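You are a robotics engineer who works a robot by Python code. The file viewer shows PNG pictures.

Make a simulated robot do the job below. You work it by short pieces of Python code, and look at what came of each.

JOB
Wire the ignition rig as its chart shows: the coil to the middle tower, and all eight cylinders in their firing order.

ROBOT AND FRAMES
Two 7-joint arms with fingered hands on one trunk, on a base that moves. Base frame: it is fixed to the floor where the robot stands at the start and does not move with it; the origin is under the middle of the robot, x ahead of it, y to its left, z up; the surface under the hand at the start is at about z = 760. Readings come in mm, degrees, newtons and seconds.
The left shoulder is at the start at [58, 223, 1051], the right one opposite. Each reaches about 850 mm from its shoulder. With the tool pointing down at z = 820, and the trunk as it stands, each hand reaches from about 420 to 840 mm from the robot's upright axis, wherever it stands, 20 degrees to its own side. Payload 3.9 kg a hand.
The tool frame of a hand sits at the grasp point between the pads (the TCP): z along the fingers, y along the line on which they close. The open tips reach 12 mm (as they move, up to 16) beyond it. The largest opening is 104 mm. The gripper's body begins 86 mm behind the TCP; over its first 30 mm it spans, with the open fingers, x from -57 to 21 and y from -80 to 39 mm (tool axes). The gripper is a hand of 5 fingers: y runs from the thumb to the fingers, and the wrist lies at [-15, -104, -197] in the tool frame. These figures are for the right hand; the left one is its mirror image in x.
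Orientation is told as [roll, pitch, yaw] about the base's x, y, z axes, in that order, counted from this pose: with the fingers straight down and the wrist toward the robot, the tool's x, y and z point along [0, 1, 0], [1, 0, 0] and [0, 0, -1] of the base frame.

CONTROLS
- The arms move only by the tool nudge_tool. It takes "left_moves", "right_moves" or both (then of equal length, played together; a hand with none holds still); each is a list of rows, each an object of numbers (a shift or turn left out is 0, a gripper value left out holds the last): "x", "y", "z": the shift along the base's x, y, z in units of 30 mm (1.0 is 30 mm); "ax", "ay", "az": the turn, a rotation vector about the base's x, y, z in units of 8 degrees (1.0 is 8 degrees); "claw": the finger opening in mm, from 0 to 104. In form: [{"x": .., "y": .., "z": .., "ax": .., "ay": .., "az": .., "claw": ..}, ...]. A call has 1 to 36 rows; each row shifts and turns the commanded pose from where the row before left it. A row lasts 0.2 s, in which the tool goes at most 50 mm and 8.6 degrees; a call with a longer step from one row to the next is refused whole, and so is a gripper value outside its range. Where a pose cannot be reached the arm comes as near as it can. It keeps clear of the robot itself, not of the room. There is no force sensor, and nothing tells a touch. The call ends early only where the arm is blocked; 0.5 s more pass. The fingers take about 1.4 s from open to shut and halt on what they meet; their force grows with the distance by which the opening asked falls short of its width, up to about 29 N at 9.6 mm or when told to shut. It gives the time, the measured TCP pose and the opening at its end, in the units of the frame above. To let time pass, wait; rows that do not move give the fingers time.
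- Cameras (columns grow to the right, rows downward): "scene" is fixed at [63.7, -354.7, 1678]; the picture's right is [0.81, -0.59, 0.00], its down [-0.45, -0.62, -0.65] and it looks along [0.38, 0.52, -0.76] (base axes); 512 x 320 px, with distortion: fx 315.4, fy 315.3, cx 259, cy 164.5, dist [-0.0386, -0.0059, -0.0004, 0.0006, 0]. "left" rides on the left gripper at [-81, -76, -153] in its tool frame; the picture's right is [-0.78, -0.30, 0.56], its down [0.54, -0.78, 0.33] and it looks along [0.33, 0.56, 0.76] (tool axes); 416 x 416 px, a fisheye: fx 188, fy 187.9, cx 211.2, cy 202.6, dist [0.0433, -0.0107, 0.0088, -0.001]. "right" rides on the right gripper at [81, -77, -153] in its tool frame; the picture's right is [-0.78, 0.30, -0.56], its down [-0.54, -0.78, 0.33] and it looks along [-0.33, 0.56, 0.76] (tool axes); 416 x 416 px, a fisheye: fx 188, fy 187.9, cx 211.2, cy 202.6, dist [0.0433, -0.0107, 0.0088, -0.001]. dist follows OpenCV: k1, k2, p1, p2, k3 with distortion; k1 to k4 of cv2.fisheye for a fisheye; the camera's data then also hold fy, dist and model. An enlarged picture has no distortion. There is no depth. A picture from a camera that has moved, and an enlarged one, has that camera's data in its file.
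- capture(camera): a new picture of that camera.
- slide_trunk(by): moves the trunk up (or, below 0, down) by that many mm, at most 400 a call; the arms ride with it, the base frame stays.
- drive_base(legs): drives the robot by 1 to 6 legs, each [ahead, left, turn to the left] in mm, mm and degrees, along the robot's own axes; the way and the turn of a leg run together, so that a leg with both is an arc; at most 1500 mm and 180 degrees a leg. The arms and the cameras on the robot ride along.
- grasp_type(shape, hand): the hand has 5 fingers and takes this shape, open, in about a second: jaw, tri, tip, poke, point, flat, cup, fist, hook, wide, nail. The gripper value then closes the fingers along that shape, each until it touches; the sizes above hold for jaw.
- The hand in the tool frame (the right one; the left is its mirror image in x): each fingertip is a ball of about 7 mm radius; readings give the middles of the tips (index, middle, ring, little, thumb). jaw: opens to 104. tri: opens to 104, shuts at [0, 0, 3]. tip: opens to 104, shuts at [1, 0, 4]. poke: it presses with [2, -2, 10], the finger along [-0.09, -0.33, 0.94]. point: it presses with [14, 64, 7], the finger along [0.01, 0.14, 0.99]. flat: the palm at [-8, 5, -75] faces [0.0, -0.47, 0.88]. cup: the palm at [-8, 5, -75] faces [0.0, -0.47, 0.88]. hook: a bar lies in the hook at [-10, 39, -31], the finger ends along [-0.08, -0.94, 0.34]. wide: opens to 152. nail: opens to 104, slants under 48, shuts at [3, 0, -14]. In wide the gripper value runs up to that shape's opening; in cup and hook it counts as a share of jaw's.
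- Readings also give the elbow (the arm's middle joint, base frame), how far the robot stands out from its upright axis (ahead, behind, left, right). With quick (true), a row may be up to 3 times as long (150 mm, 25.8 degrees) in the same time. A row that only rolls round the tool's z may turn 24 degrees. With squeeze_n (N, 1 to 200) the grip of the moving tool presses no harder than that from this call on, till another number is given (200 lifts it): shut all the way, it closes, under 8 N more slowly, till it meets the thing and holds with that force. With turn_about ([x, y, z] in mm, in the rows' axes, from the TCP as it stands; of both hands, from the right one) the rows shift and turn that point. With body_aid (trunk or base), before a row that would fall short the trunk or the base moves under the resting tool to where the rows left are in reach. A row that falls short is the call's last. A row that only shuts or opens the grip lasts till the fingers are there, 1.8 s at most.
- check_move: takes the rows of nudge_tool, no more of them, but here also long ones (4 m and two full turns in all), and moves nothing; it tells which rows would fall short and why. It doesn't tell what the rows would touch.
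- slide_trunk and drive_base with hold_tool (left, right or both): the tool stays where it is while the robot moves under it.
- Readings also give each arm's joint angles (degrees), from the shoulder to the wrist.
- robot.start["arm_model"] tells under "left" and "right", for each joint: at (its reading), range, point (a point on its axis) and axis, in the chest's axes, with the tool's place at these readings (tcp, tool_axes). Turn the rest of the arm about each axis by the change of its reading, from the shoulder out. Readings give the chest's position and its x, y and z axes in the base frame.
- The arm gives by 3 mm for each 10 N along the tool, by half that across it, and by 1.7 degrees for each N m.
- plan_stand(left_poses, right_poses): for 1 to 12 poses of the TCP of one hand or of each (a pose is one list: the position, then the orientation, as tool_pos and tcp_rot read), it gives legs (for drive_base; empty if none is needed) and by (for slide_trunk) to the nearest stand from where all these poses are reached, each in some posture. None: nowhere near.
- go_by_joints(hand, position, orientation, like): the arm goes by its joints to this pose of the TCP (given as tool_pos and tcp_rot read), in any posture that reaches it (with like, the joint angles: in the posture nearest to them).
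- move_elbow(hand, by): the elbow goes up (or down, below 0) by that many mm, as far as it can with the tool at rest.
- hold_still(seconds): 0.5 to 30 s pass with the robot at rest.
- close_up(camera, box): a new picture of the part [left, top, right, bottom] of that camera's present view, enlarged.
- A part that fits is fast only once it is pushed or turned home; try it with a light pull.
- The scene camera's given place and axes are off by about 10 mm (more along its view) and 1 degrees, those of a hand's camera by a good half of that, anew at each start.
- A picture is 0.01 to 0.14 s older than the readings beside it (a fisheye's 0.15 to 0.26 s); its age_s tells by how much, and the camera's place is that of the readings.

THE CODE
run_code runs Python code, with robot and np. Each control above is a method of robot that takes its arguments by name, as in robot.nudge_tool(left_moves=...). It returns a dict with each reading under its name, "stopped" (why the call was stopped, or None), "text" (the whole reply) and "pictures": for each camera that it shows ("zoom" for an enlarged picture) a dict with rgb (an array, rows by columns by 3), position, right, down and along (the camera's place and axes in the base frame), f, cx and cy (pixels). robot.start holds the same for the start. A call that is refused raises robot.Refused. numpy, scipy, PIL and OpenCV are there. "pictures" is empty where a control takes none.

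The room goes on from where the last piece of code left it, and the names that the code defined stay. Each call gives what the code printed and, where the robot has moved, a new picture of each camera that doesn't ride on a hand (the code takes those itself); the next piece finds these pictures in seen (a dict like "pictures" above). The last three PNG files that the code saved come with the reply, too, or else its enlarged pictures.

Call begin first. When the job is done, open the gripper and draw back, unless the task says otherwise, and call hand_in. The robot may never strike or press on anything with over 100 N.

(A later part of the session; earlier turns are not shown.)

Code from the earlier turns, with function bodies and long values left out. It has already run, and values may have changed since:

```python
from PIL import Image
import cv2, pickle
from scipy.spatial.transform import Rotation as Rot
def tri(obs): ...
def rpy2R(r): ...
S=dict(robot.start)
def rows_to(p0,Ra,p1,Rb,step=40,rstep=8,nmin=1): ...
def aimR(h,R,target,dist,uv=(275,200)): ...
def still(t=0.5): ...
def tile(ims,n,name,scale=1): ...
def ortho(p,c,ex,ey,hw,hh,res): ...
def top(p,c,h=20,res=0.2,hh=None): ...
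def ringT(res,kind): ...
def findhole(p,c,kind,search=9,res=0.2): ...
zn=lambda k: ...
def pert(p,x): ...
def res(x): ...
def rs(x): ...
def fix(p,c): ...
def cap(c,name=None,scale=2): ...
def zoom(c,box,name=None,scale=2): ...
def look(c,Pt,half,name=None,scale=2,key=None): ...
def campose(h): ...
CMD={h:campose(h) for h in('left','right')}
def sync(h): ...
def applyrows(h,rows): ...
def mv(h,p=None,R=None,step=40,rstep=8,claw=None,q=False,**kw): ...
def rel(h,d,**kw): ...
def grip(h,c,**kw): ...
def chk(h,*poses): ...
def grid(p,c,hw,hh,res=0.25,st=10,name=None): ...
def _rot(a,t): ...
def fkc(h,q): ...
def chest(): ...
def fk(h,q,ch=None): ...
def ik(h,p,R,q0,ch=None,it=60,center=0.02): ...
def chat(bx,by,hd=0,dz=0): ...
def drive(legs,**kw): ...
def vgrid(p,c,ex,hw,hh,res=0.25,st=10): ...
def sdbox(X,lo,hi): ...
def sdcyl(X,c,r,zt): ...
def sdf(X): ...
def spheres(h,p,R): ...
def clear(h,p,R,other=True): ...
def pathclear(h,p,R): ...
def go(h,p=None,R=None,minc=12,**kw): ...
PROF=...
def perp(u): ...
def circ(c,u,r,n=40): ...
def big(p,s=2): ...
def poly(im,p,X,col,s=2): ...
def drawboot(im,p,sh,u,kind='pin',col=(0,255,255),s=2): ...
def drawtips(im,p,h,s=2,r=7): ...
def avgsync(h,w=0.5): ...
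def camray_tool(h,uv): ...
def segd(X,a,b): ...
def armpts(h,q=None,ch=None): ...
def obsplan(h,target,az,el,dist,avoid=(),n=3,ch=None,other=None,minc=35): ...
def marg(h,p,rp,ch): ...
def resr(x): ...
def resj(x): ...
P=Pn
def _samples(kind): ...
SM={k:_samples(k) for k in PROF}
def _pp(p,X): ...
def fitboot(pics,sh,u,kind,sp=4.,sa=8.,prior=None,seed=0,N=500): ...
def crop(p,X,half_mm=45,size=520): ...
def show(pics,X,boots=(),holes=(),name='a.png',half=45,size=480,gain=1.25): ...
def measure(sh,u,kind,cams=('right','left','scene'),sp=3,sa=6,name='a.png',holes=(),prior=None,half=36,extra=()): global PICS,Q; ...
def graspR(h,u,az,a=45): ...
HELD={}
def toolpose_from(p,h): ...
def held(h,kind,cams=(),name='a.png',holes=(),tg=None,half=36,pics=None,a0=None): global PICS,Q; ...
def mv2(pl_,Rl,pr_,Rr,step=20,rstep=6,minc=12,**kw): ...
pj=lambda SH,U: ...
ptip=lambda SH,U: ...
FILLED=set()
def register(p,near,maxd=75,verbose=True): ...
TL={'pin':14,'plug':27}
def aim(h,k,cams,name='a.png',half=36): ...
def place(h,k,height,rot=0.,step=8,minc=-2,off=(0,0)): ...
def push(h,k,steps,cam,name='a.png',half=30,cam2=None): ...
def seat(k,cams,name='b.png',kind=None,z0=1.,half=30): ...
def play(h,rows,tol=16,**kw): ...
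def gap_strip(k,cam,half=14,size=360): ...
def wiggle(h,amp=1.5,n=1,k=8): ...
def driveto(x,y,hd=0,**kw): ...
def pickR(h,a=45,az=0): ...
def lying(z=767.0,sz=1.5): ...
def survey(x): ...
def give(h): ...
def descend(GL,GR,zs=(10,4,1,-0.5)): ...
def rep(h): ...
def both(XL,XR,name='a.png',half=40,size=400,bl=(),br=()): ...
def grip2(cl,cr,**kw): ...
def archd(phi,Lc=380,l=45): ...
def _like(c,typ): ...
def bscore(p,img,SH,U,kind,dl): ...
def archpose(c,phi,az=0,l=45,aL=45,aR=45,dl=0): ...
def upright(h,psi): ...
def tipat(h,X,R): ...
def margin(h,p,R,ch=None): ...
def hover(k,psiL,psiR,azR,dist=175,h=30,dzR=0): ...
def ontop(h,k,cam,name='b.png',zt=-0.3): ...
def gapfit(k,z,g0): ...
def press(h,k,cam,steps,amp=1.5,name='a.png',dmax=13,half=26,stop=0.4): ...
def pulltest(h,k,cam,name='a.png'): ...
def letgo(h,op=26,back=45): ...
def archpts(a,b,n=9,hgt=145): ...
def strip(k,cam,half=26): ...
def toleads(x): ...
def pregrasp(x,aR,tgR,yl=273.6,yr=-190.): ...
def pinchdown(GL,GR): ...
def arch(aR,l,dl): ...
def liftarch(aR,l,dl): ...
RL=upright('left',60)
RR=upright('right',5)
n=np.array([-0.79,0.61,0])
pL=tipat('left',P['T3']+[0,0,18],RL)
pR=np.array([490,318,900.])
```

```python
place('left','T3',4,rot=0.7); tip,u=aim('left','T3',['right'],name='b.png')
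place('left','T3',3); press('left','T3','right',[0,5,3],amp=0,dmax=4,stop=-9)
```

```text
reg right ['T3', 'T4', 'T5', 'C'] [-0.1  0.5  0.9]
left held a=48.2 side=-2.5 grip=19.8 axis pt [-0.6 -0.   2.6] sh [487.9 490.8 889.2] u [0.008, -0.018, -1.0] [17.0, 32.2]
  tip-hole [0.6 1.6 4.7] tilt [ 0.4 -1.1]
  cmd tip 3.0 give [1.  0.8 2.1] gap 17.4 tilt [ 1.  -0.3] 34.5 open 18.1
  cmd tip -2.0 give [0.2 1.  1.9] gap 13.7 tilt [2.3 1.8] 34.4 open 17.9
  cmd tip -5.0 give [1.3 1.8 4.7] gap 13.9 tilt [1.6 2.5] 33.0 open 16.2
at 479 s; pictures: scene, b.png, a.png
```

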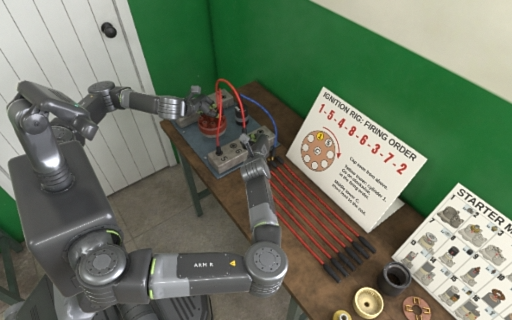

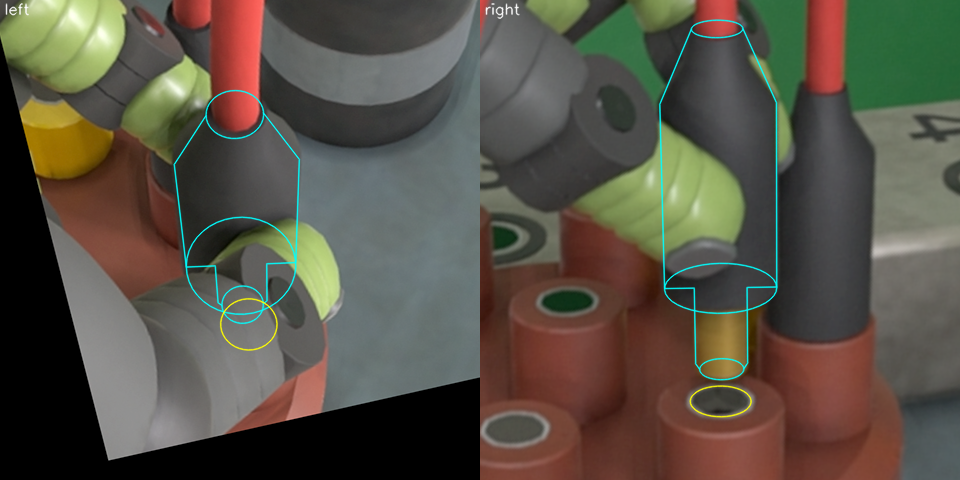

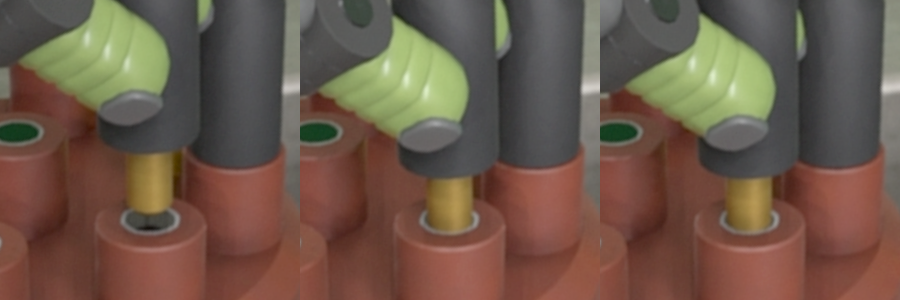

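```python
def away(cam,k):
    d=P[k]-cap(cam)['position']; d[2]=0; return d/np.linalg.norm(d)
rel('left',[0,0,7],q=True); rel('left',away('right','T3')*1.5,q=True); press('left','T3','right',[0,4,3],amp=0,dmax=5,stop=-9)
```

```text
cmd tip 2.0 give [1.2 0.9 1.2] gap 15.9 tilt [ 0.8 -0.5] 33.2 open 16.6
  cmd tip -2.0 give [1.5 0.  1.4] gap 13.8 tilt [1.1 4.7] 30.8 open 16.6
  cmd tip -5.0 give [ 1.5 -0.7  2.2] gap 13.9 tilt [-0.6 -2.9] 27.7 open 16.1
at 483 s; pictures: scene, a.png
```

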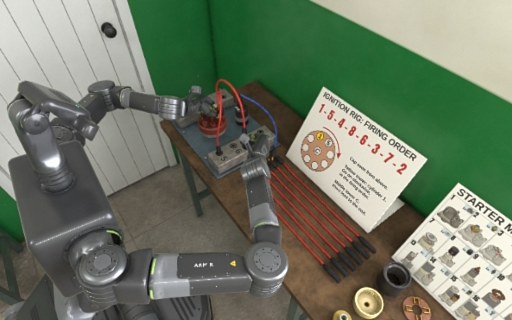

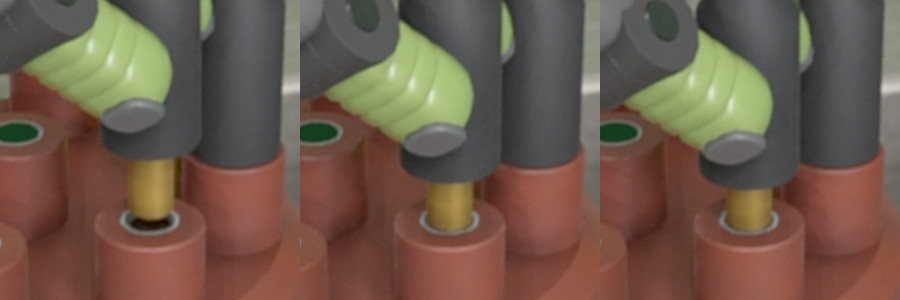

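```python
for k in('pin','plug'):
    M=SM[k]; M=M[M[:,1]>=0]
    if k=='pin': M=np.vstack([M,[(1,0,8.5,0,a,0,1.5) for a in np.radians([-30,-15,0,15,30])]])
    SM[k+'_b']=M
def gapfit(k,z,g0):
    kind='plug' if k[0]=='W' else 'pin'
    def pr_(SH,U):
        t=(P[k][2]-2-SH[:,2])/U[:,2]; X=SH+U*t[:,None]; return 0.5*((X[:,:2]-P[k][:2])**2).sum(1)/0.4**2+0.5*(U[:,:2]**2).sum(1)/0.03**2+0.5*(np.minimum(SH[:,2]-P[k][2]+0.5,0)/0.3)**2
    gs=np.arange(0,TL[kind]+4,0.5); rng=np.random.default_rng(0); G=np.repeat(gs,30); U=np.c_[rng.normal(0,0.03,(len(G),2)),-np.ones(len(G))]; U/=np.linalg.norm(U,axis=1)[:,None]; SH=P[k]-U*G[:,None]
    s=bscore(z,cv2.GaussianBlur(z['rgb'].astype(np.float32),(0,0),1.2),SH,U,kind+'_b',0.7); i=s.argmax()
    sh,u,sc=fitboot([z],SH[i],U[i],kind+'_b',0.7,2,pr_,N=180); return sh,u,sc[0]
press('left','T3','right',[0,5,5,5,4,3,2])
```

```text
cmd tip -5.0 give [ 1.4 -0.8  2.2] gap 11.1 tilt [0.6 0.7] 24.6 open 15.2
  cmd tip -10.0 give [ 1.8 -1.5  2.5] gap 6.1 tilt [-0.4  2.4] 25.3 open 15.5
  cmd tip -15.0 give [ 2.  -0.9  5.2] gap 4.9 tilt [-0.5  2. ] 24.5 open 15.2
  cmd tip -20.0 give [2.  0.4 7.8] gap 2.9 tilt [-0.7  0.2] 24.7 open 15.3
  cmd tip -24.0 give [ 0.2 -1.   9.3] gap -0.3 tilt [0.2 1. ] 27.4 open 15.4
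at 497 s; pictures: scene, a.png
```

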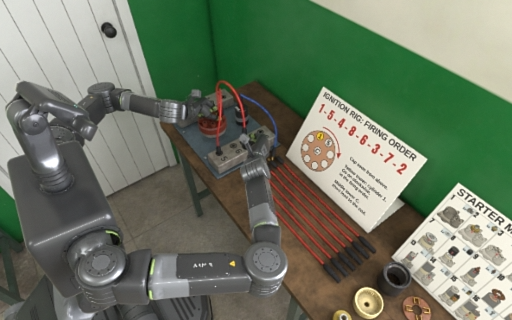

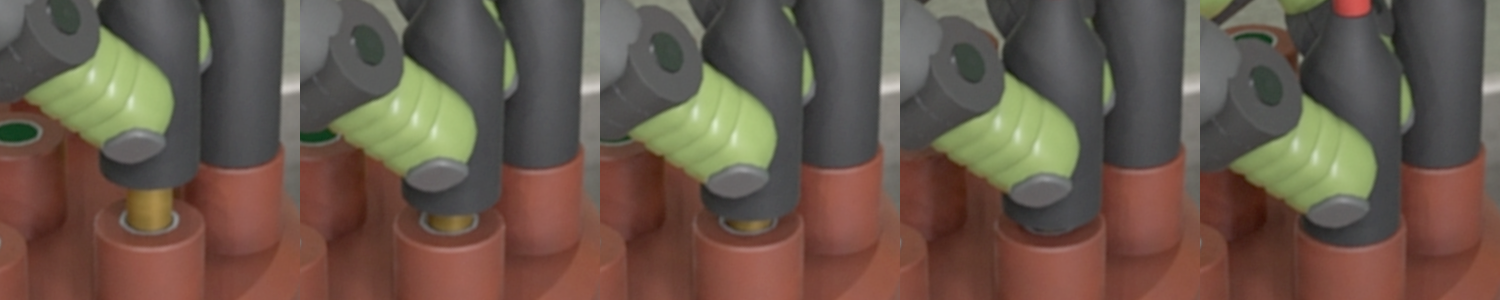

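```python
pulltest('left','T3','right'); FILLED.add('T3'); letgo('left',23)
go('left',[370,590,980],rpy2R([-45,0,25]),q=True)
for bx,by in[(-100,400),(-100,470),(-100,520)]:
    ch=chat(bx,by)
    for X in([310,490,960],[330,500,1000],[340,540,980]):
        print(bx,by,X,[margin('left',X,rpy2R([-45,0,p]),ch) for p in(-15,0,15)],[margin('right',np.array(X)-[0,0,33],upright('right',p),ch) for p in(-15,0,15)])
```

```text
cmd tip -14.2 give [ 1.3 -1.3  1.3] gap -0.1 tilt [0.5 1.4] 29.1 open 14.9
  cmd tip -10.7 give [ 1.7 -0.9 -1.4] gap -0.0 tilt [1.3 1.7] 29.2 open 14.6
  cmd tip -13.2 give [1.6 0.  0. ] gap -0.1 tilt [1.6 1.5] 28.3 open 14.7
left open 25.0 [[-1.4, 17.3, 2.9], [8.0, -1.7, -58.2], [2.6, -15.4, 1.4]]
-100 400 [310, 490, 960] [12, 3, -39] [-55, 7, 17]
-100 400 [330, 500, 1000] [18, 9, 2] [1, 12, 21]
-100 400 [340, 540, 980] [21, 12, 3] [-5, 7, 27]
-100 470 [310, 490, 960] [12, 4, -5] [-41, 5, 14]
-100 470 [330, 500, 1000] [17, 10, 4] [2, 8, 17]
-100 470 [340, 540, 980] [19, 10, 3] [-22, 13, 22]
-100 520 [310, 490, 960] [14, 7, 4] [-49, 3, 13]
-100 520 [330, 500, 1000] [19, 12, 8] [-14, 6, 17]
-100 520 [340, 540, 980] [19, 11, 6] [1, 10, 20]
at 506 s; pictures: scene, a.png
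```

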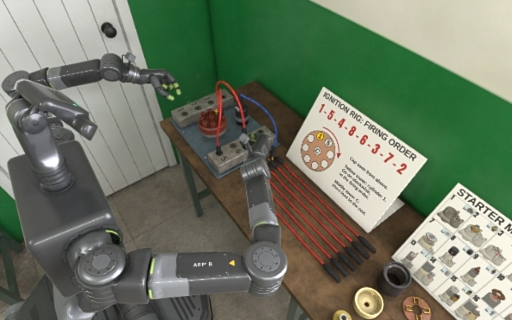

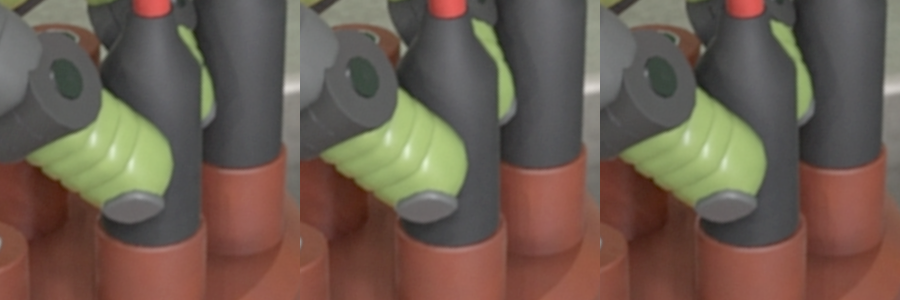

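```python
RR=upright('right',15)
go('right',[440,300,975],RR,step=15,rstep=4); go('right',[365,330,1000],step=15); go('right',[325,390,985],step=15); still(0.5)
zoom('scene',[150,50,290,190],'b.png',1.3)
driveto(-100,400); go('right',[335,540,950],step=15); still(1)
zoom('scene',[130,50,270,190],'c.png',1.3)
go('left',[350,625,1020],rpy2R([-45,0,-15]),claw=36); still(0.5); avgsync('left'); avgsync('right')
sh,u=held('right','plug',['left'],a0=25,half=48)
```

```text
base [-98.1, 394.1, 0.0] [369.6 737.2 981.9] [324.2 536.2 985. ]
right held a=28.9 side=-0.8 grip=-14.5 axis pt [-0.3 -0.3  1.5] sh [333.  541.3 962.9] u [0.0, 0.055, -0.998] [43.1, 34.0]
at 519 s; pictures: scene, b.png, c.png, a.png
```

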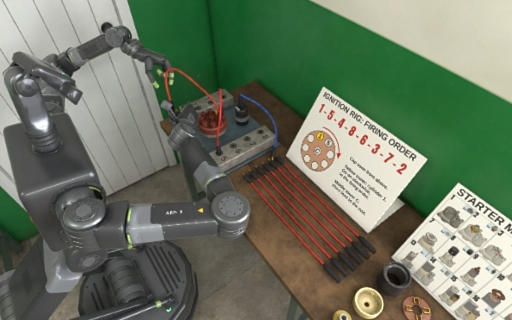

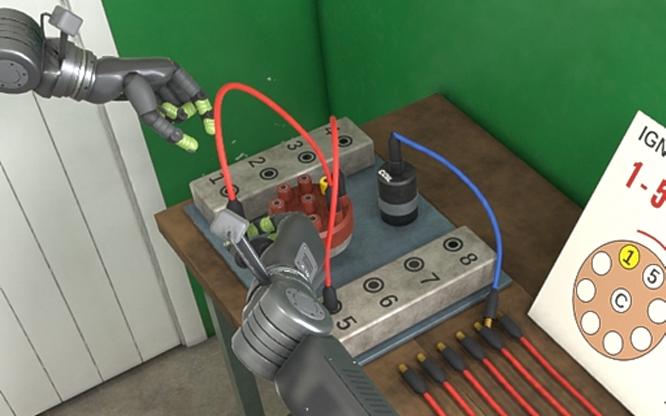

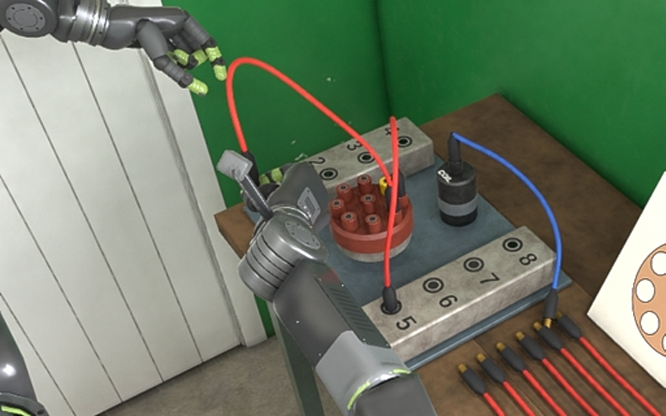

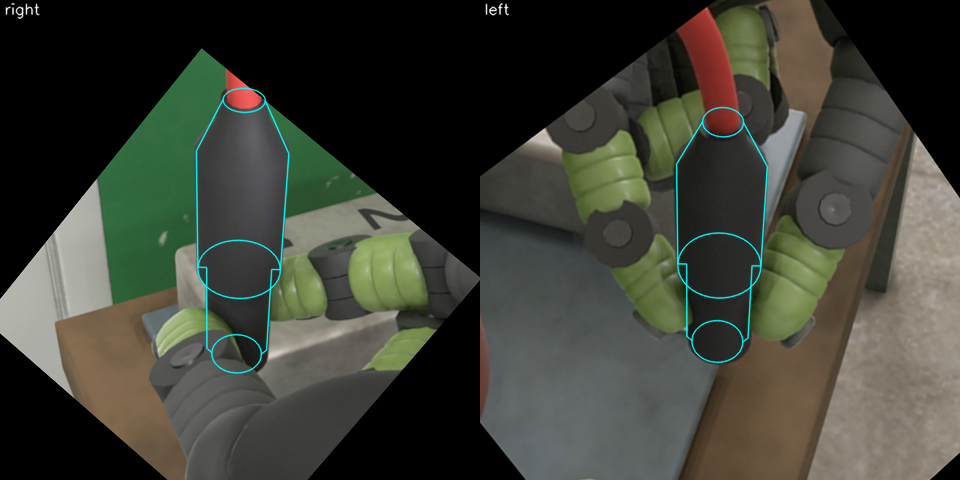

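```python
def handover(sh,u,psi=-15):
    Rg=graspR('left',u,psi); g=sh-21*u; pg=g-Rg@np.array([0,0,2.0])
    go('left',pg-Rg[:,2]*35,Rg,step=15,minc=5); go('left',pg,step=8,minc=5); still(0.5)
    a=look('right',g,35); b=look('left',g,35)
    grip('left',0); still(0.5); c=look('right',g,35); print('give',give('left'),give('right'))
    show([a,b,c],g,name='b.png',half=40,size=380)
    grip('right',34); go('right',CMD['right'][0]-CMD['right'][1][:,2]*60+[0,0,-15],step=12,minc=0,q=True); still(0.5)
    HELD['left']=dict(tg=21); return held('left','plug',['right'],a0=45,half=48)
sh,u=handover(sh,u)
```

```text
left open 9.2 [[-1.4, 8.5, 3.9], [8.6, -3.2, -51.6], [0.1, -13.5, 2.6]]
give [-0.3  2.2 -2.1] [-0.7 -0.2  0.3]
right open 34.0 [[0.6, 24.1, 3.3], [-7.9, -3.5, -49.0], [0.9, -24.5, 2.2]]
left held a=51.7 side=2.6 grip=20.5 axis pt [ 2.5 -0.  -0.1] sh [333.9 543.6 961.8] u [0.014, -0.073, -0.997] [16.7, 38.9]
at 529 s; pictures: scene, b.png, a.png
```

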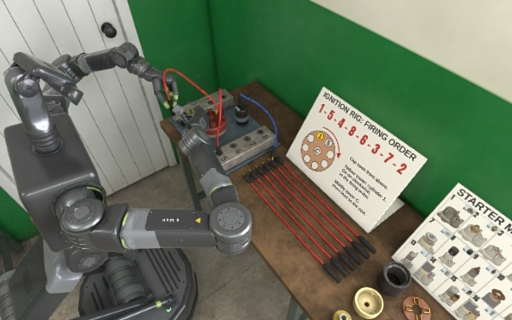

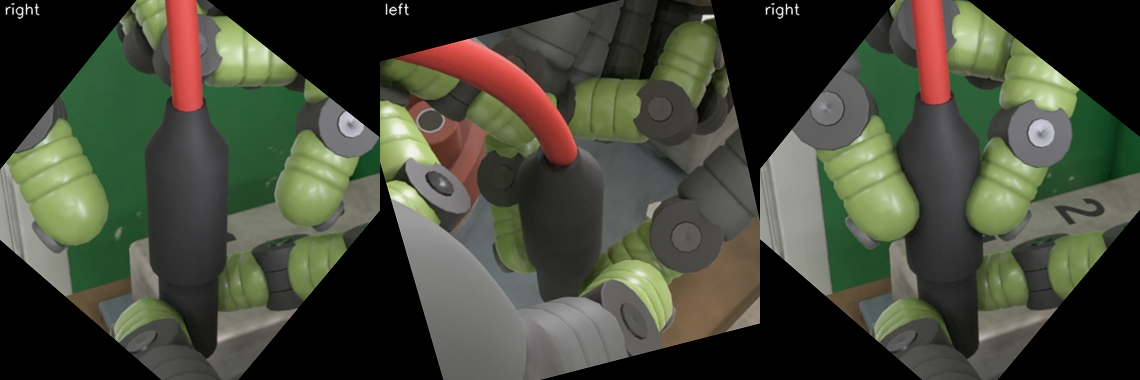

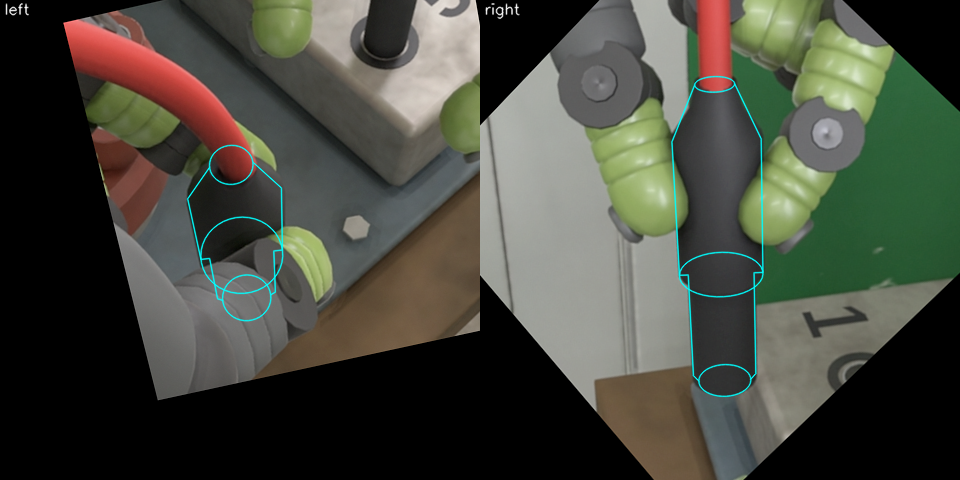

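```python
ARCH={'T2':archpts(P['T2']+[0,0,42],P['W5']+[0,0,42],13,147)}
def avoid(extra=()):
    a=[x for v in ARCH.values() for x in v]+[(P[k]+[0,0,z],10) for k in FILLED for z in(10,32)]
    return a+list(extra)
RL=upright('left',10); pL=tipat('left',P['W4']+[0,0,22],RL)
go('left',[390,650,960],upright('left',0),step=15); go('left',[500,685,915],RL,step=15); go('left',pL,step=15); still(0.5); avgsync('left')
av=avoid(archpts(P['T3']+[0,0,42],P['W4']+[0,0,90],13,135))
o=obsplan('right',P['W4']+[0,0,15],200,22,330,avoid=av,minc=25); o2=obsplan('right',P['W4']+[0,0,15],190,25,340,avoid=av,minc=25)
tip,u=aim('left','W4',['scene'],half=50)
```

```text
obs 200 22 [506.3 596.2 954.9] [-56.2 -14.   75.6] margin 11 clear 38 (140, 200)
  obs 200 22 [469.4 678.3 937.8] [-45.7 -22.6  99.3] margin 15 clear 32 (160, 300)
  obs 200 22 [486.2 653.7 950. ] [-54.3 -14.5  93.6] margin 9 clear 38 (140, 260)
  obs 190 25 [489.1 586.2 946.3] [-36.9 -29.1  48.1] margin 12 clear 30 (140, 200)
  obs 190 25 [492.8 607.8 962.2] [-50.7 -16.2  62. ] margin 9 clear 43 (140, 200)
  obs 190 25 [490.4 585.7 990.7] [-53.1 -31.7  56.3] margin 9 clear 33 (100, 200)
  reg scene ['W3', 'W4'] [-0.1 -0.  -0.1]
left held a=59.9 side=-5.1 grip=20.5 axis pt [-0.7 -4.3  2.3] sh [601.6 658.  864.2] u [-0.103, -0.169, -0.98] [15.1, 5.4]
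  tip-hole [ -8.6 -14.4  22.4] tilt [-5.9 -9.7]
at 536 s; pictures: scene, a.png
```

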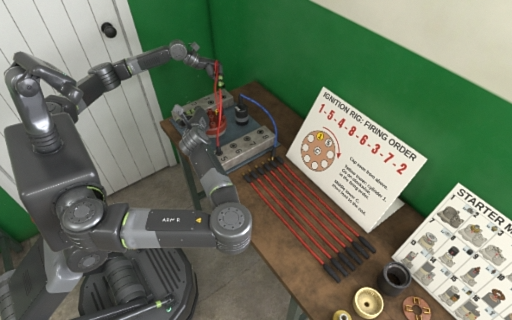

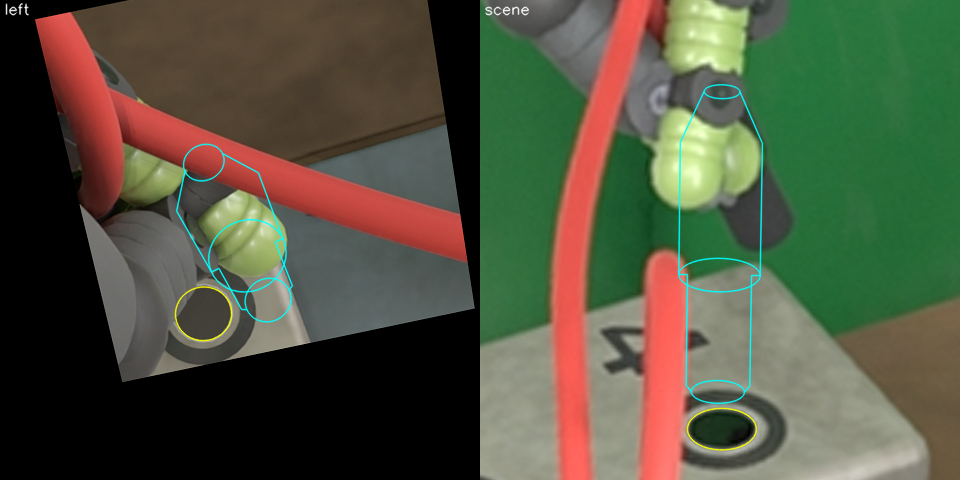

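```python
print(S['left_opening'],S['left_fingertips']); X=CMD['left'][0]+[0,15,25]
go('right',[300,480,960],rpy2R([55,0,-15]),step=20,q=True); still(0.5)
Q=show([look('left',X,50),look('scene',X,27),look('right',X,40)],X,half=80,size=520); zoom('scene',[150,30,290,150],'b.png',1.4);
```

```text
1.3 [[-4.7, -14.0, -3.7], [7.7, -2.5, -58.2], [25.3, -4.3, -64.2], [36.7, -5.3, -71.2], [5.0, 2.9, -2.8]]
at 539 s; pictures: scene, a.png, b.png
```

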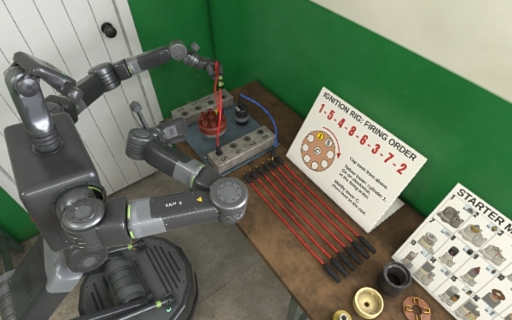

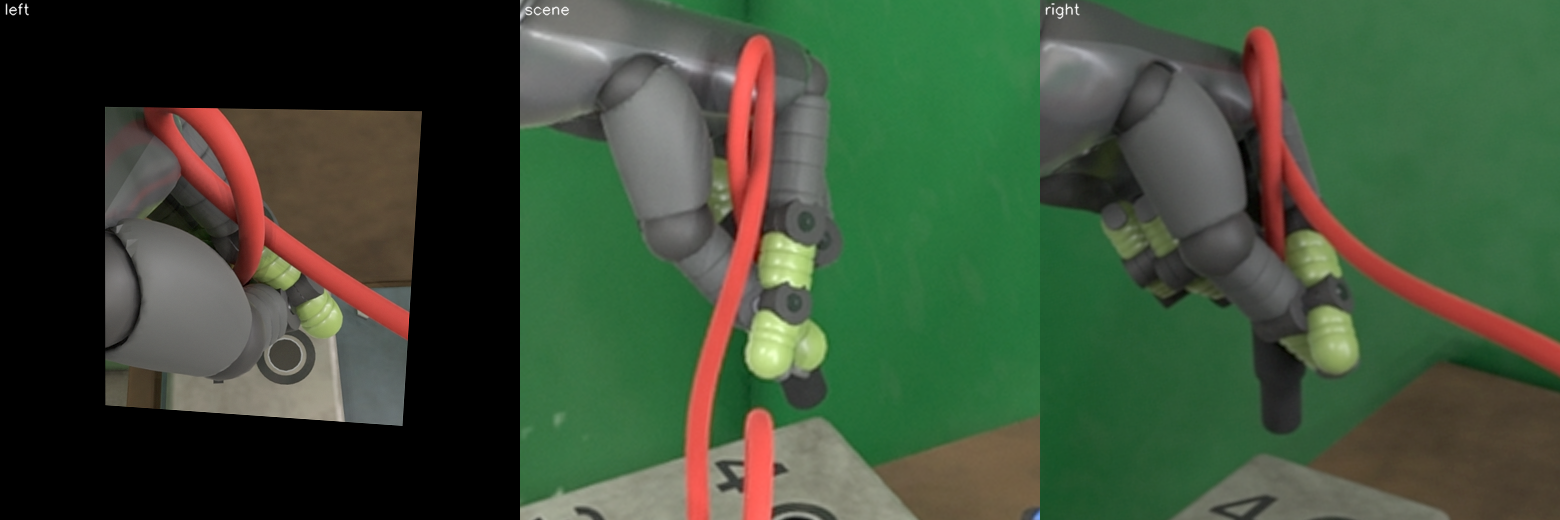

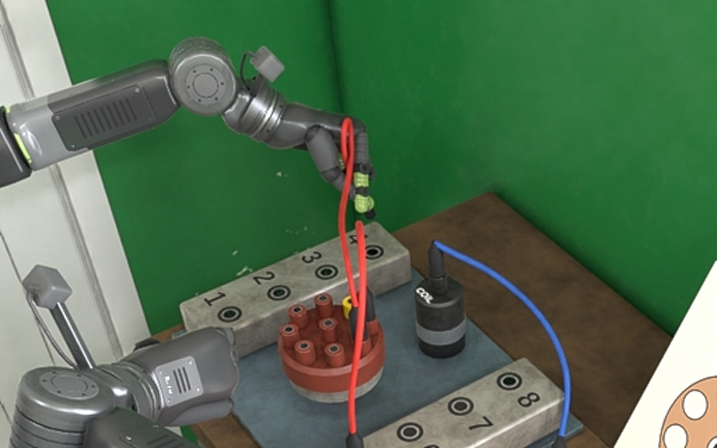

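```python
T,e=tri([(Q[1],(283,393)),(Q[2],(241,424))]); print(T,e)
M=SM['plug']; SM['nose']=M[M[:,1]<0]; PROF['nose']=PROF['plug']
def nosefit(T,u,cams=('right','scene'),k='W4',name='a.png',sa=8):
    pics=[register(look(c,T+[0,0,5],27 if c=='scene' else 35),P[k],verbose=False) for c in cams]
    u=np.array(u,float);u/=np.linalg.norm(u); pr_=lambda SH,U:0.5*((SH+27*U-T)**2).sum(1)/4**2+0.5*((U-u)**2).sum(1)/0.2**2
    sh,u,sc=fitboot(pics,T-27*u,u,'nose',2.5,sa,pr_); T=sh+27*u; print('tip-hole',T-P[k],'tilt',np.degrees(np.arcsin(u[:2])),sc)
    show(pics,T+[0,0,5],[(sh,u,'plug')],[(P[k],7.4)],name=name,half=45); return T,u
T,u=nosefit(T,[0.15,0,-1])
```

```text
[627.2 700.4 840. ] [1.2210349145550439, 1.221034914555059]
tip-hole [20.5 32.2 26. ] tilt [12.1  5. ] [12.2, 3.8]
at 539 s; pictures: a.png
```

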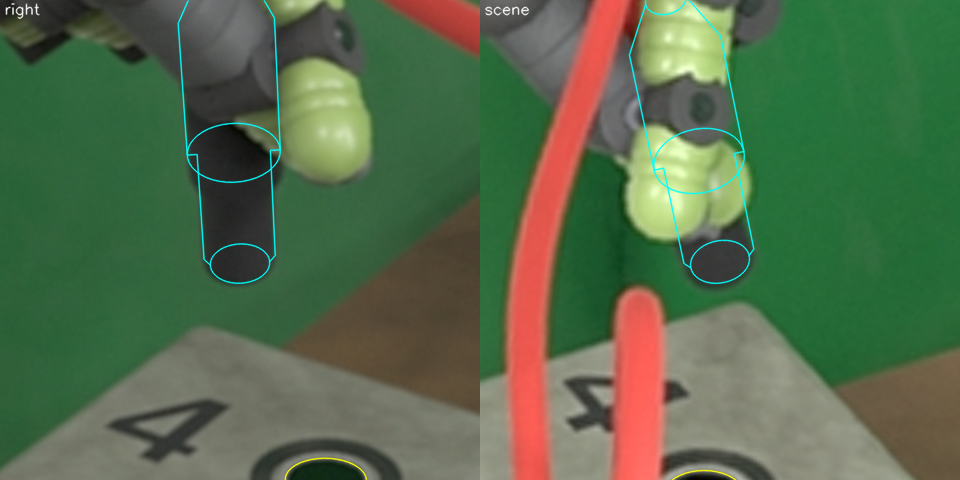

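```python
d=P['W4']+[0,0,7]-T; go('left',CMD['left'][0]+d,step=8,minc=5); still(1)
T,u=nosefit(T+d,u)
```

```text
tip-hole [6.  0.  5.9] tilt [26.3  9.9] [13.0, 7.6]
at 542 s; pictures: scene, a.png
```

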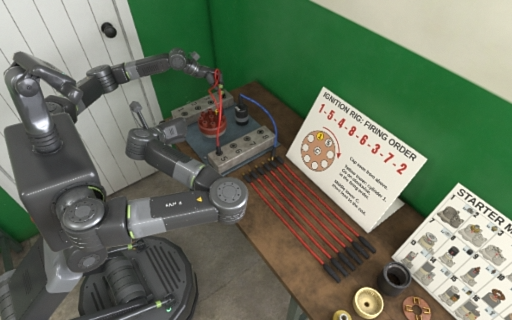

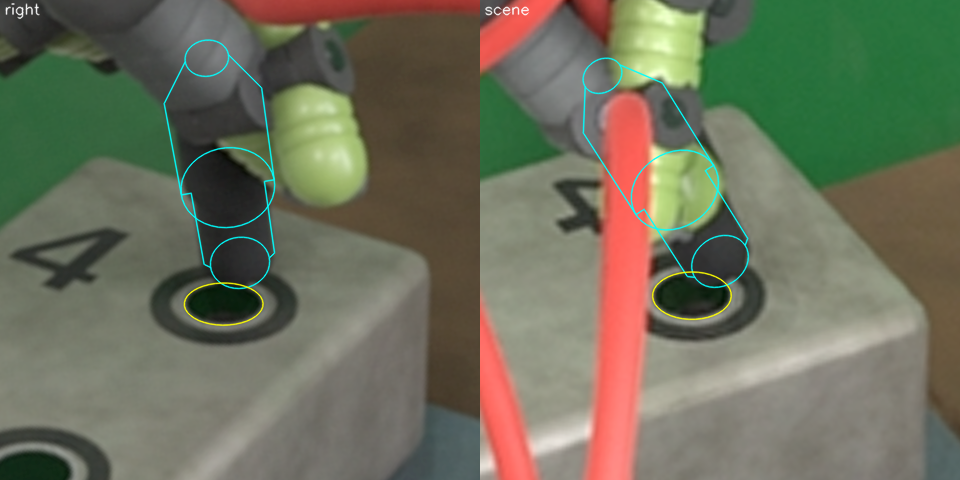

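```python
def turnabout(h,X,rv,d=(0,0,0),**kw):
    t,R=CMD[h]; M=Rot.from_rotvec(rv,degrees=True).as_matrix(); go(h,np.array(X)+M@(t-np.array(X))+np.array(d),M@R,step=8,rstep=4,**kw)
d=P['W4']+[0,0,5]-T; turnabout('left',T,[-6,16,0],d,minc=3); still(1)
T,u=nosefit(T+d,[0.1,0.05,-1],sa=6); zoom('scene',[170,40,270,140],'b.png',1.2);
```

```text
tip-hole [-0.8  3.   3.6] tilt [10.   8.6] [12.5, 8.0]
at 544 s; pictures: scene, a.png, b.png
```

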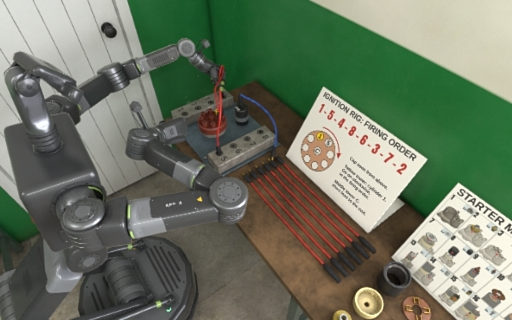

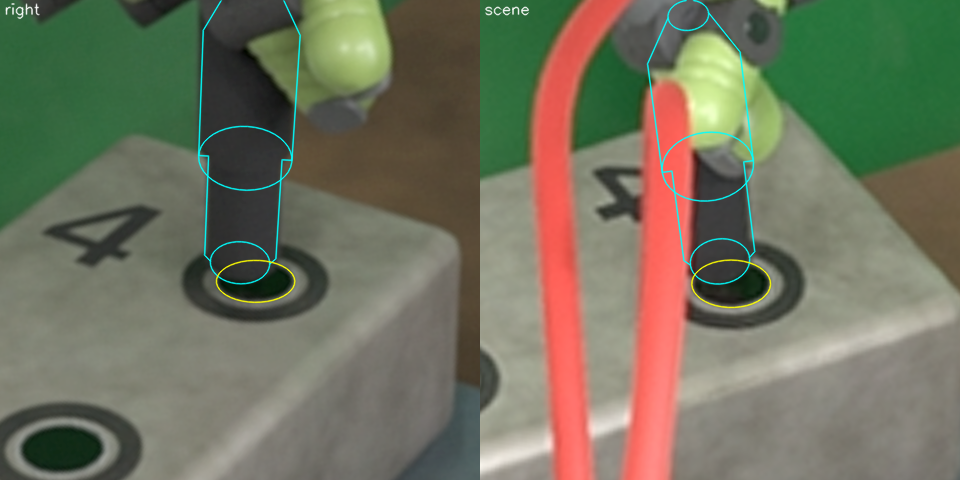

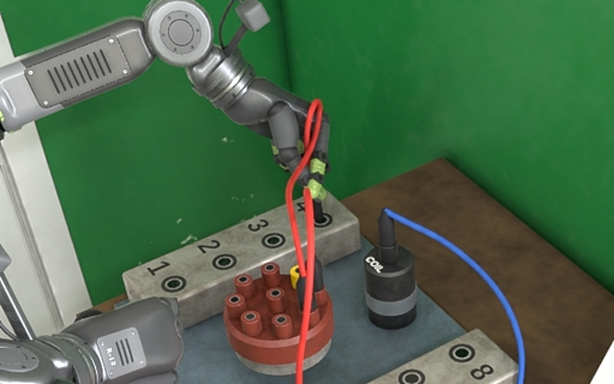

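```python
d=P['W4']+[0,0,3.6]-T; turnabout('left',T,[-5,6,0],d,minc=3); still(0.5)
ims=[strip('W4','right',36)];im2=[strip('W4','scene',36)]
for dz in(5,4,4):
    rel('left',[0,0,-dz],step=3,q=True); wiggle('left',2.0); still(0.5); print(give('left')); ims.append(strip('W4','right',36)); im2.append(strip('W4','scene',36))
tile(ims+im2,4,'a.png')
```

```text
[-0.3  2.3 -0.9]
[ 0.6  1.9 -1.2]
[-0.   2.3 -0.7]
at 556 s; pictures: scene, a.png
```

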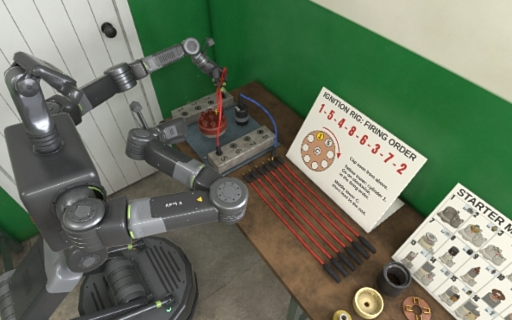

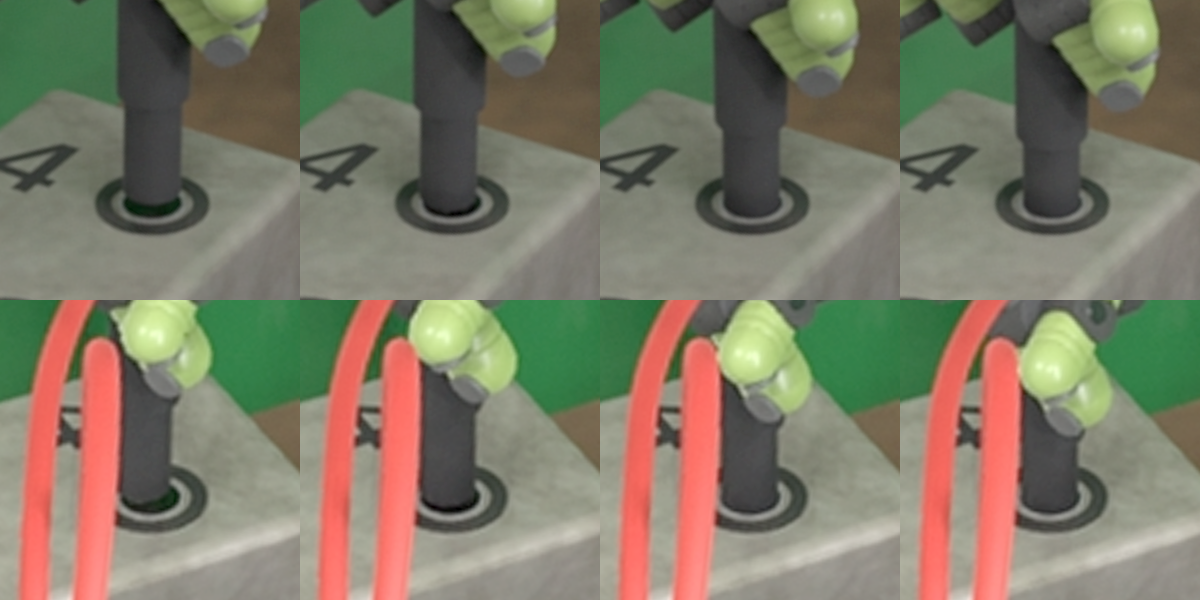

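```python
rel('left',[0,0,-5],step=3,q=True); wiggle('left',1.5); still(0.5); print(give('left')); ims=[strip('W4','right',50)]
for c in(10,24,40):
    play('left',[dict(claw=c)]); still(1); ims.append(strip('W4','right',50))
tile(ims,4,'a.png'); zoom('scene',[170,40,270,140],'b.png',1.2);
```

```text
[-0.2  1.4  1.8]
at 565 s; pictures: scene, a.png, b.png
```

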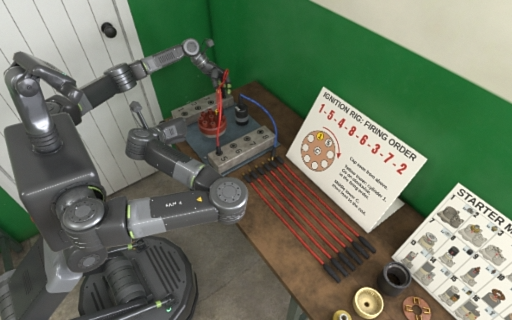

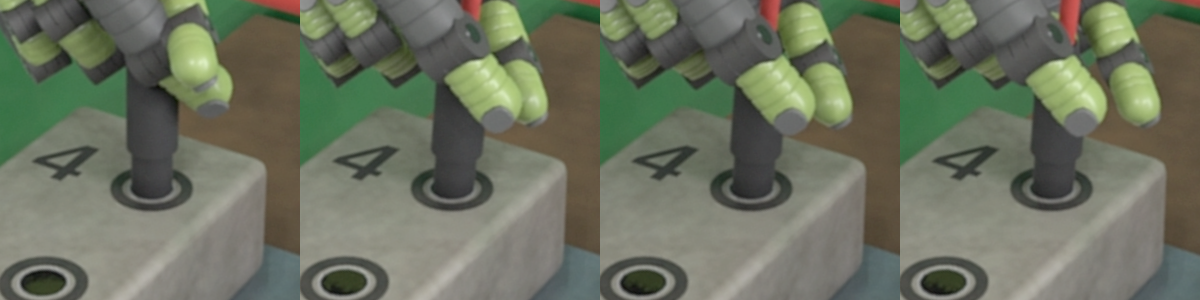

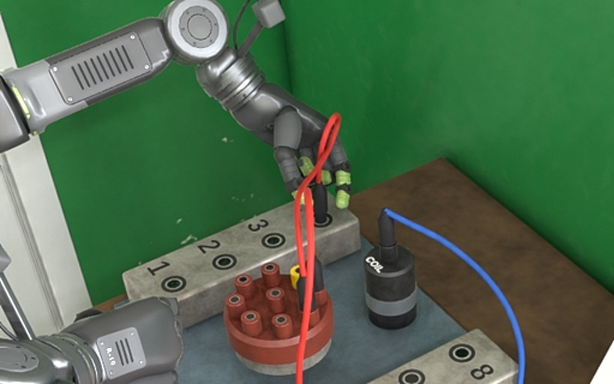

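```python
zt=CMD['left'][1][:,2].copy(); b=-zt; b[2]=0; b/=np.linalg.norm(b); print(b)
go('left',CMD['left'][0]+b*40+[0,0,5],step=6,minc=3); go('left',CMD['left'][0]+b*45+[0,0,20],upright('left',10),step=10,rstep=5,minc=3); still(4)
zoom('scene',[170,40,270,140],'b.png',1.2); X=P['W4']+[-30,-50,110]; show([look('left',X,80),look('right',X,60)],X,half=130,size=500);
```

```text
[0.3 1.  0. ]
at 573 s; pictures: scene, b.png, a.png
```

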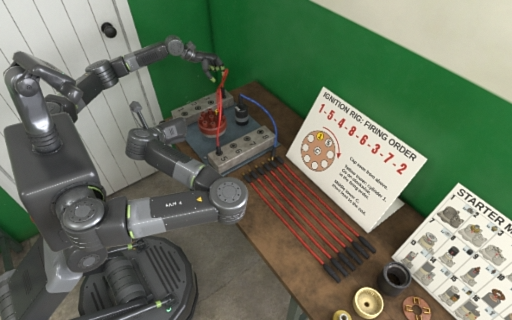

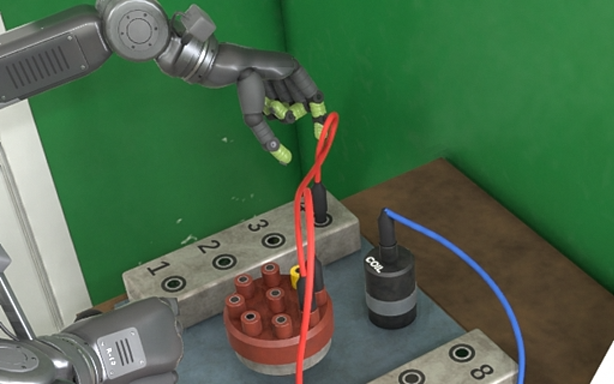

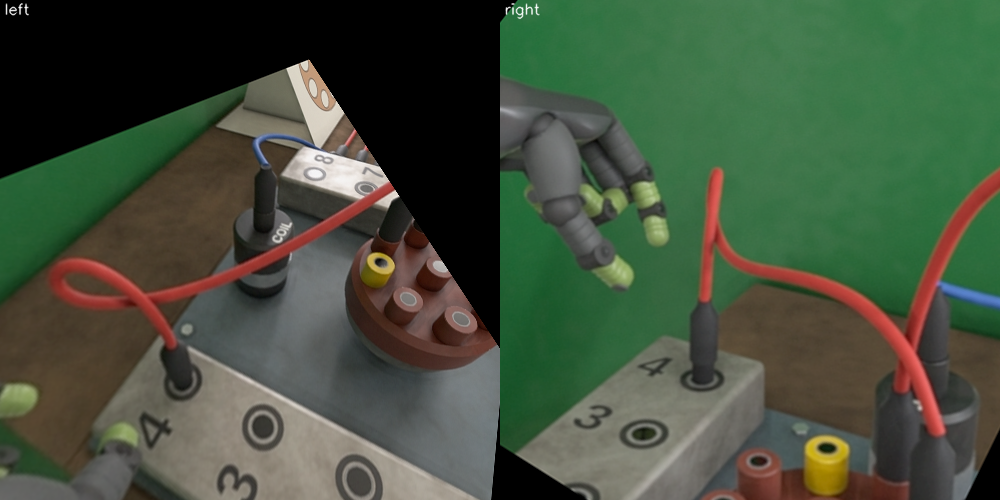

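```python
for bx,by in[(-98,394),(-40,400),(0,400),(0,460)]:
    ch=chat(bx,by); print(bx,by,[margin('left',P['W4']+[0,0,35],rpy2R([-45,0,p]),ch) for p in(-50,-40,-30,-15,0,30,50,65,80)])
z=register(look('right',P['W4']+[0,0,30],35),P['W4']); sh,u,sc=gapfit('W4',z,0); print(sh-P['W4'],u,sc)
sh,u=measure(sh,u,'plug',('right','left','scene'),sp=2.1,sa=4,half=45)
```

```text
-98 394 [-114, -84, -54, 11, 50, 63, 54, 41, 26]
-40 400 [-56, -22, 26, 49, 59, 47, 40, 34, 17]
0 400 [-19, 24, 36, 51, 58, 37, 30, 30, 13]
0 460 [19, 31, 43, 55, 53, 34, 29, 22, 6]
  reg right ['W3'] [-0.   0.6  0.5]
[ 0.5 -0.8 14.1] [-0.  0. -1.] 24.1
boot [607.5 666.4 833.7] [0.049, 0.122, -0.991] [24.5, 20.0, 27.1]
at 573 s; pictures: a.png
```

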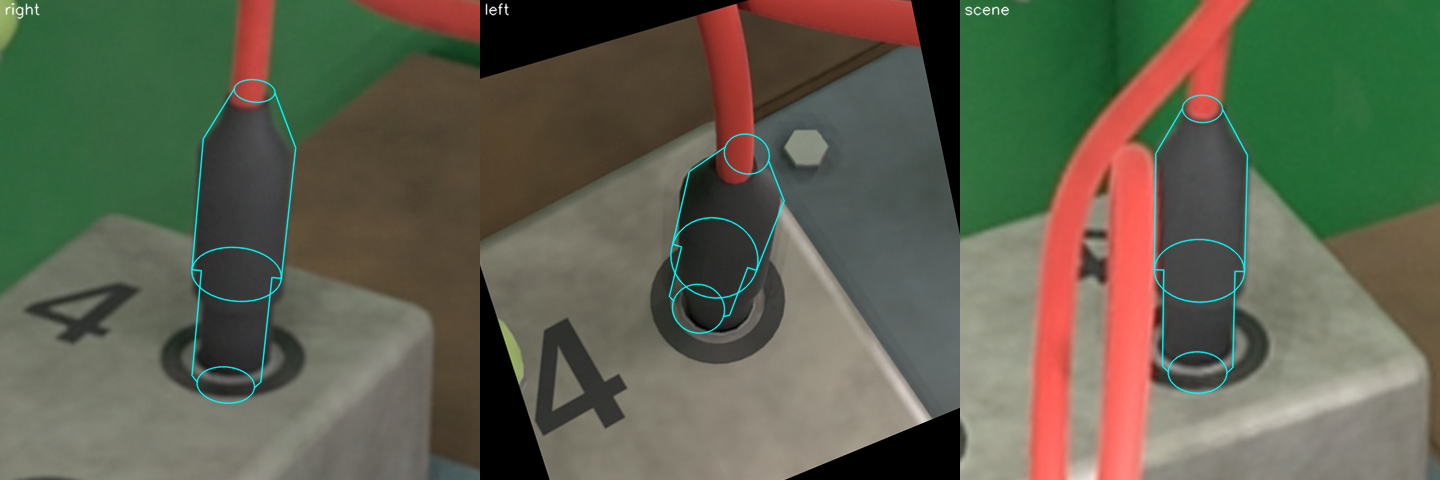

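```python
go('right',[255,490,960],q=True); go('left',CMD['left'][0]+[-50,10,20],q=True)
driveto(-40,400)
def socketpose(h,k,gap,psi,tg=20,zt=3.5):
    R=rpy2R([-45 if h=='left' else 45,0,psi]); return P[k]+[0,0,gap+tg]-zt*R[:,2],R
def ratchet(k,gap,p0,p1,h='left'):
    p,R=socketpose(h,k,gap,p0); hb=-R[:,2]*[1,1,0]; hb/=np.linalg.norm(hb)
    go(h,p+hb*35+[0,0,10],R,claw=36,step=20,minc=5,q=True); avgsync(h,0.5); go(h,p,R,step=10,minc=5); play(h,[dict(claw=0)]); g1=give(h)
    rows=[];cur=CMD[h]
    for ps in np.linspace(p0,p1,int(abs(p1-p0)/6)+1)[1:]:
        nx=socketpose(h,k,gap,ps); rows+=rows_to(*cur,*nx,1e9,1e9); cur=nx
    t=robot.check_move(**{h+'_moves':rows})['text']
    assert 'every row' in t,t
    play(h,rows); print('give',g1,give(h),'open',S[h+'_opening']); play(h,[dict(claw=36)]); still(0.5)
    p,R=CMD[h]; hb=-R[:,2]*[1,1,0]; hb/=np.linalg.norm(hb); go(h,p+hb*22+[0,0,10],step=10,minc=5); still(0.5)
ims=[]
for i in range(2):
    ratchet('W4',14,68,-22); ims.append(zoom('scene',[175,45,275,135])['rgb'])
tile(ims,2,'a.png',1.3)
```

```text
Traceback (most recent call last):
  File "code97", line 2, in <module>
    go('right',[255,490,960],q=True); go('left',CMD['left'][0]+[-50,10,20],q=True)
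    ~~^^^^^^^^^^^^^^^^^^^^^^^^^^^^^^
  File "code23", line 35, in go
    if 'every row' not in t: raise Exception(t)
                             ^^^^^^^^^^^^^^^^^^
Exception: right hand would fall short: row 1 (row 1: joint 4 at its end (1 is at the shoulder); short by 7.0 mm and 0.0 degrees; the last pose is in reach with the trunk moved by 50.0 mm; with body_aid the robot looks for a place from which the rows are in reach)
at 573 s; pictures: scene
```

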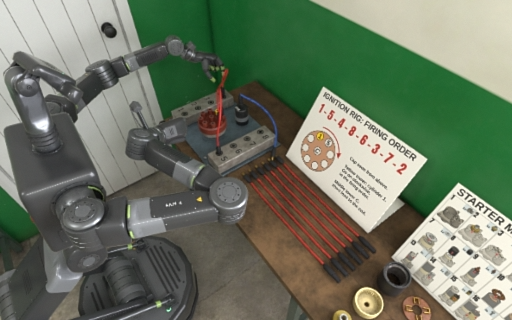

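```python
go('right',[300,330,1000],rpy2R([50,0,0]),q=True); go('right',[310,200,1000],q=True); go('left',CMD['left'][0]+[-50,10,20],q=True)
driveto(-40,400)
def socketpose(h,k,gap,psi,tg=20,zt=3.5):
    R=rpy2R([-45 if h=='left' else 45,0,psi]); return P[k]+[0,0,gap+tg]-zt*R[:,2],R
def ratchet(k,gap,p0,p1,h='left'):
    p,R=socketpose(h,k,gap,p0); hb=-R[:,2]*[1,1,0]; hb/=np.linalg.norm(hb)
    go(h,p+hb*40+[0,0,10],R,claw=36,step=20,minc=5,q=True); avgsync(h,0.5); go(h,p,R,step=10,minc=5); play(h,[dict(claw=0)]); g1=give(h)
    rows=[];cur=CMD[h]
    for ps in np.linspace(p0,p1,int(abs(p1-p0)/6)+1)[1:]:
        nx=socketpose(h,k,gap,ps); rows+=rows_to(*cur,*nx,1e9,1e9); cur=nx
    t=robot.check_move(**{h+'_moves':rows})['text']
    assert 'every row' in t,t
    play(h,rows); print('give',g1,give(h),'open',S[h+'_opening']); play(h,[dict(claw=36)]); still(0.5)
    p,R=CMD[h]; hb=-R[:,2]*[1,1,0]; hb/=np.linalg.norm(hb); go(h,p+hb*40+[0,0,10],step=10,minc=5); still(0.5)
ims=[]
for i in range(2):
    ratchet('W4',14,66,-15); ims.append(zoom('scene',[175,45,275,135])['rgb'])
tile(ims,2,'a.png',1.3)
```

```text
Traceback (most recent call last):
  File "code98", line 2, in <module>
    go('right',[300,330,1000],rpy2R([50,0,0]),q=True); go('right',[310,200,1000],q=True); go('left',CMD['left'][0]+[-50,10,20],q=True)
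    ~~^^^^^^^^^^^^^^^^^^^^^^^^^^^^^^^^^^^^^^^^^^^^^^^
  File "code23", line 35, in go
    if 'every row' not in t: raise Exception(t)
                             ^^^^^^^^^^^^^^^^^^
Exception: right hand would fall short: row 1, 2 (row 1: joint 4 at its end (1 is at the shoulder); short by 10.0 mm and 1.0 degrees; another posture of the arm reaches the last pose; with body_aid the robot looks for a place from which the rows are in reach)
at 573 s; pictures: scene
```

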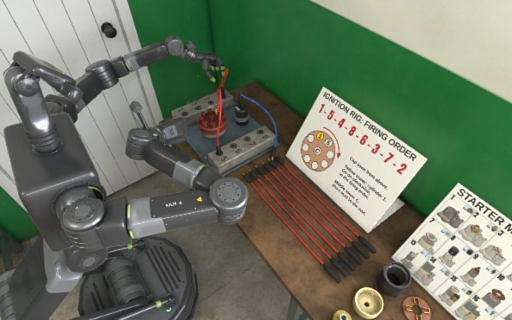

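```python
def socketpose(h,k,gap,psi,tg=20,zt=3.5):
    R=rpy2R([-45 if h=='left' else 45,0,psi]); return P[k]+[0,0,gap+tg]-zt*R[:,2],R
def ratchet(k,gap,p0,p1,h='left'):
    p,R=socketpose(h,k,gap,p0); hb=-R[:,2]*[1,1,0]; hb/=np.linalg.norm(hb)
    go(h,p+hb*40+[0,0,10],R,claw=36,step=20,minc=5,q=True); avgsync(h,0.5); go(h,p,R,step=10,minc=5); play(h,[dict(claw=0)]); g1=give(h)
    rows=[];cur=CMD[h]
    for ps in np.linspace(p0,p1,int(abs(p1-p0)/6)+1)[1:]:
        nx=socketpose(h,k,gap,ps); rows+=rows_to(*cur,*nx,1e9,1e9); cur=nx
    t=robot.check_move(**{h+'_moves':rows})['text']
    assert 'every row' in t,t
    play(h,rows); print('give',g1,give(h),'open',S[h+'_opening']); play(h,[dict(claw=36)]); still(0.5)
    p,R=CMD[h]; hb=-R[:,2]*[1,1,0]; hb/=np.linalg.norm(hb); go(h,p+hb*40+[0,0,10],step=10,minc=5); still(0.5)
print(S['right_joint angles'])
path=[([310,470,950],rpy2R([55,0,22])),([315,300,950],rpy2R([55,0,25])),([340,180,970],rpy2R([45,0,10]))]
print(chk('right',*path))
for p,R in path: go('right',p,R,q=True)
go('left',CMD['left'][0]+[-50,10,20],q=True)
driveto(-40,400)
ims=[]
for i in range(2):
    ratchet('W4',14,66,-15); ims.append(zoom('scene',[175,45,275,135])['rgb'])
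tile(ims,2,'a.png',1.3)
```

```text
[93.1, 23.9, -81.1, 140.1, -151.6, 87.8, -33.5]
every row is in reach
base [-35.3, 405.8, -0.1] [632.  737.2 905.2] [397.8 187.3 966.9]
give [ 1.2 -0.4  0.3] [ 1.3  0.  -1.4] open 10.1
give [ 1.3  0.4 -0.1] [1.6 0.1 0.1] open 9.4
at 606 s; pictures: scene, a.png
```

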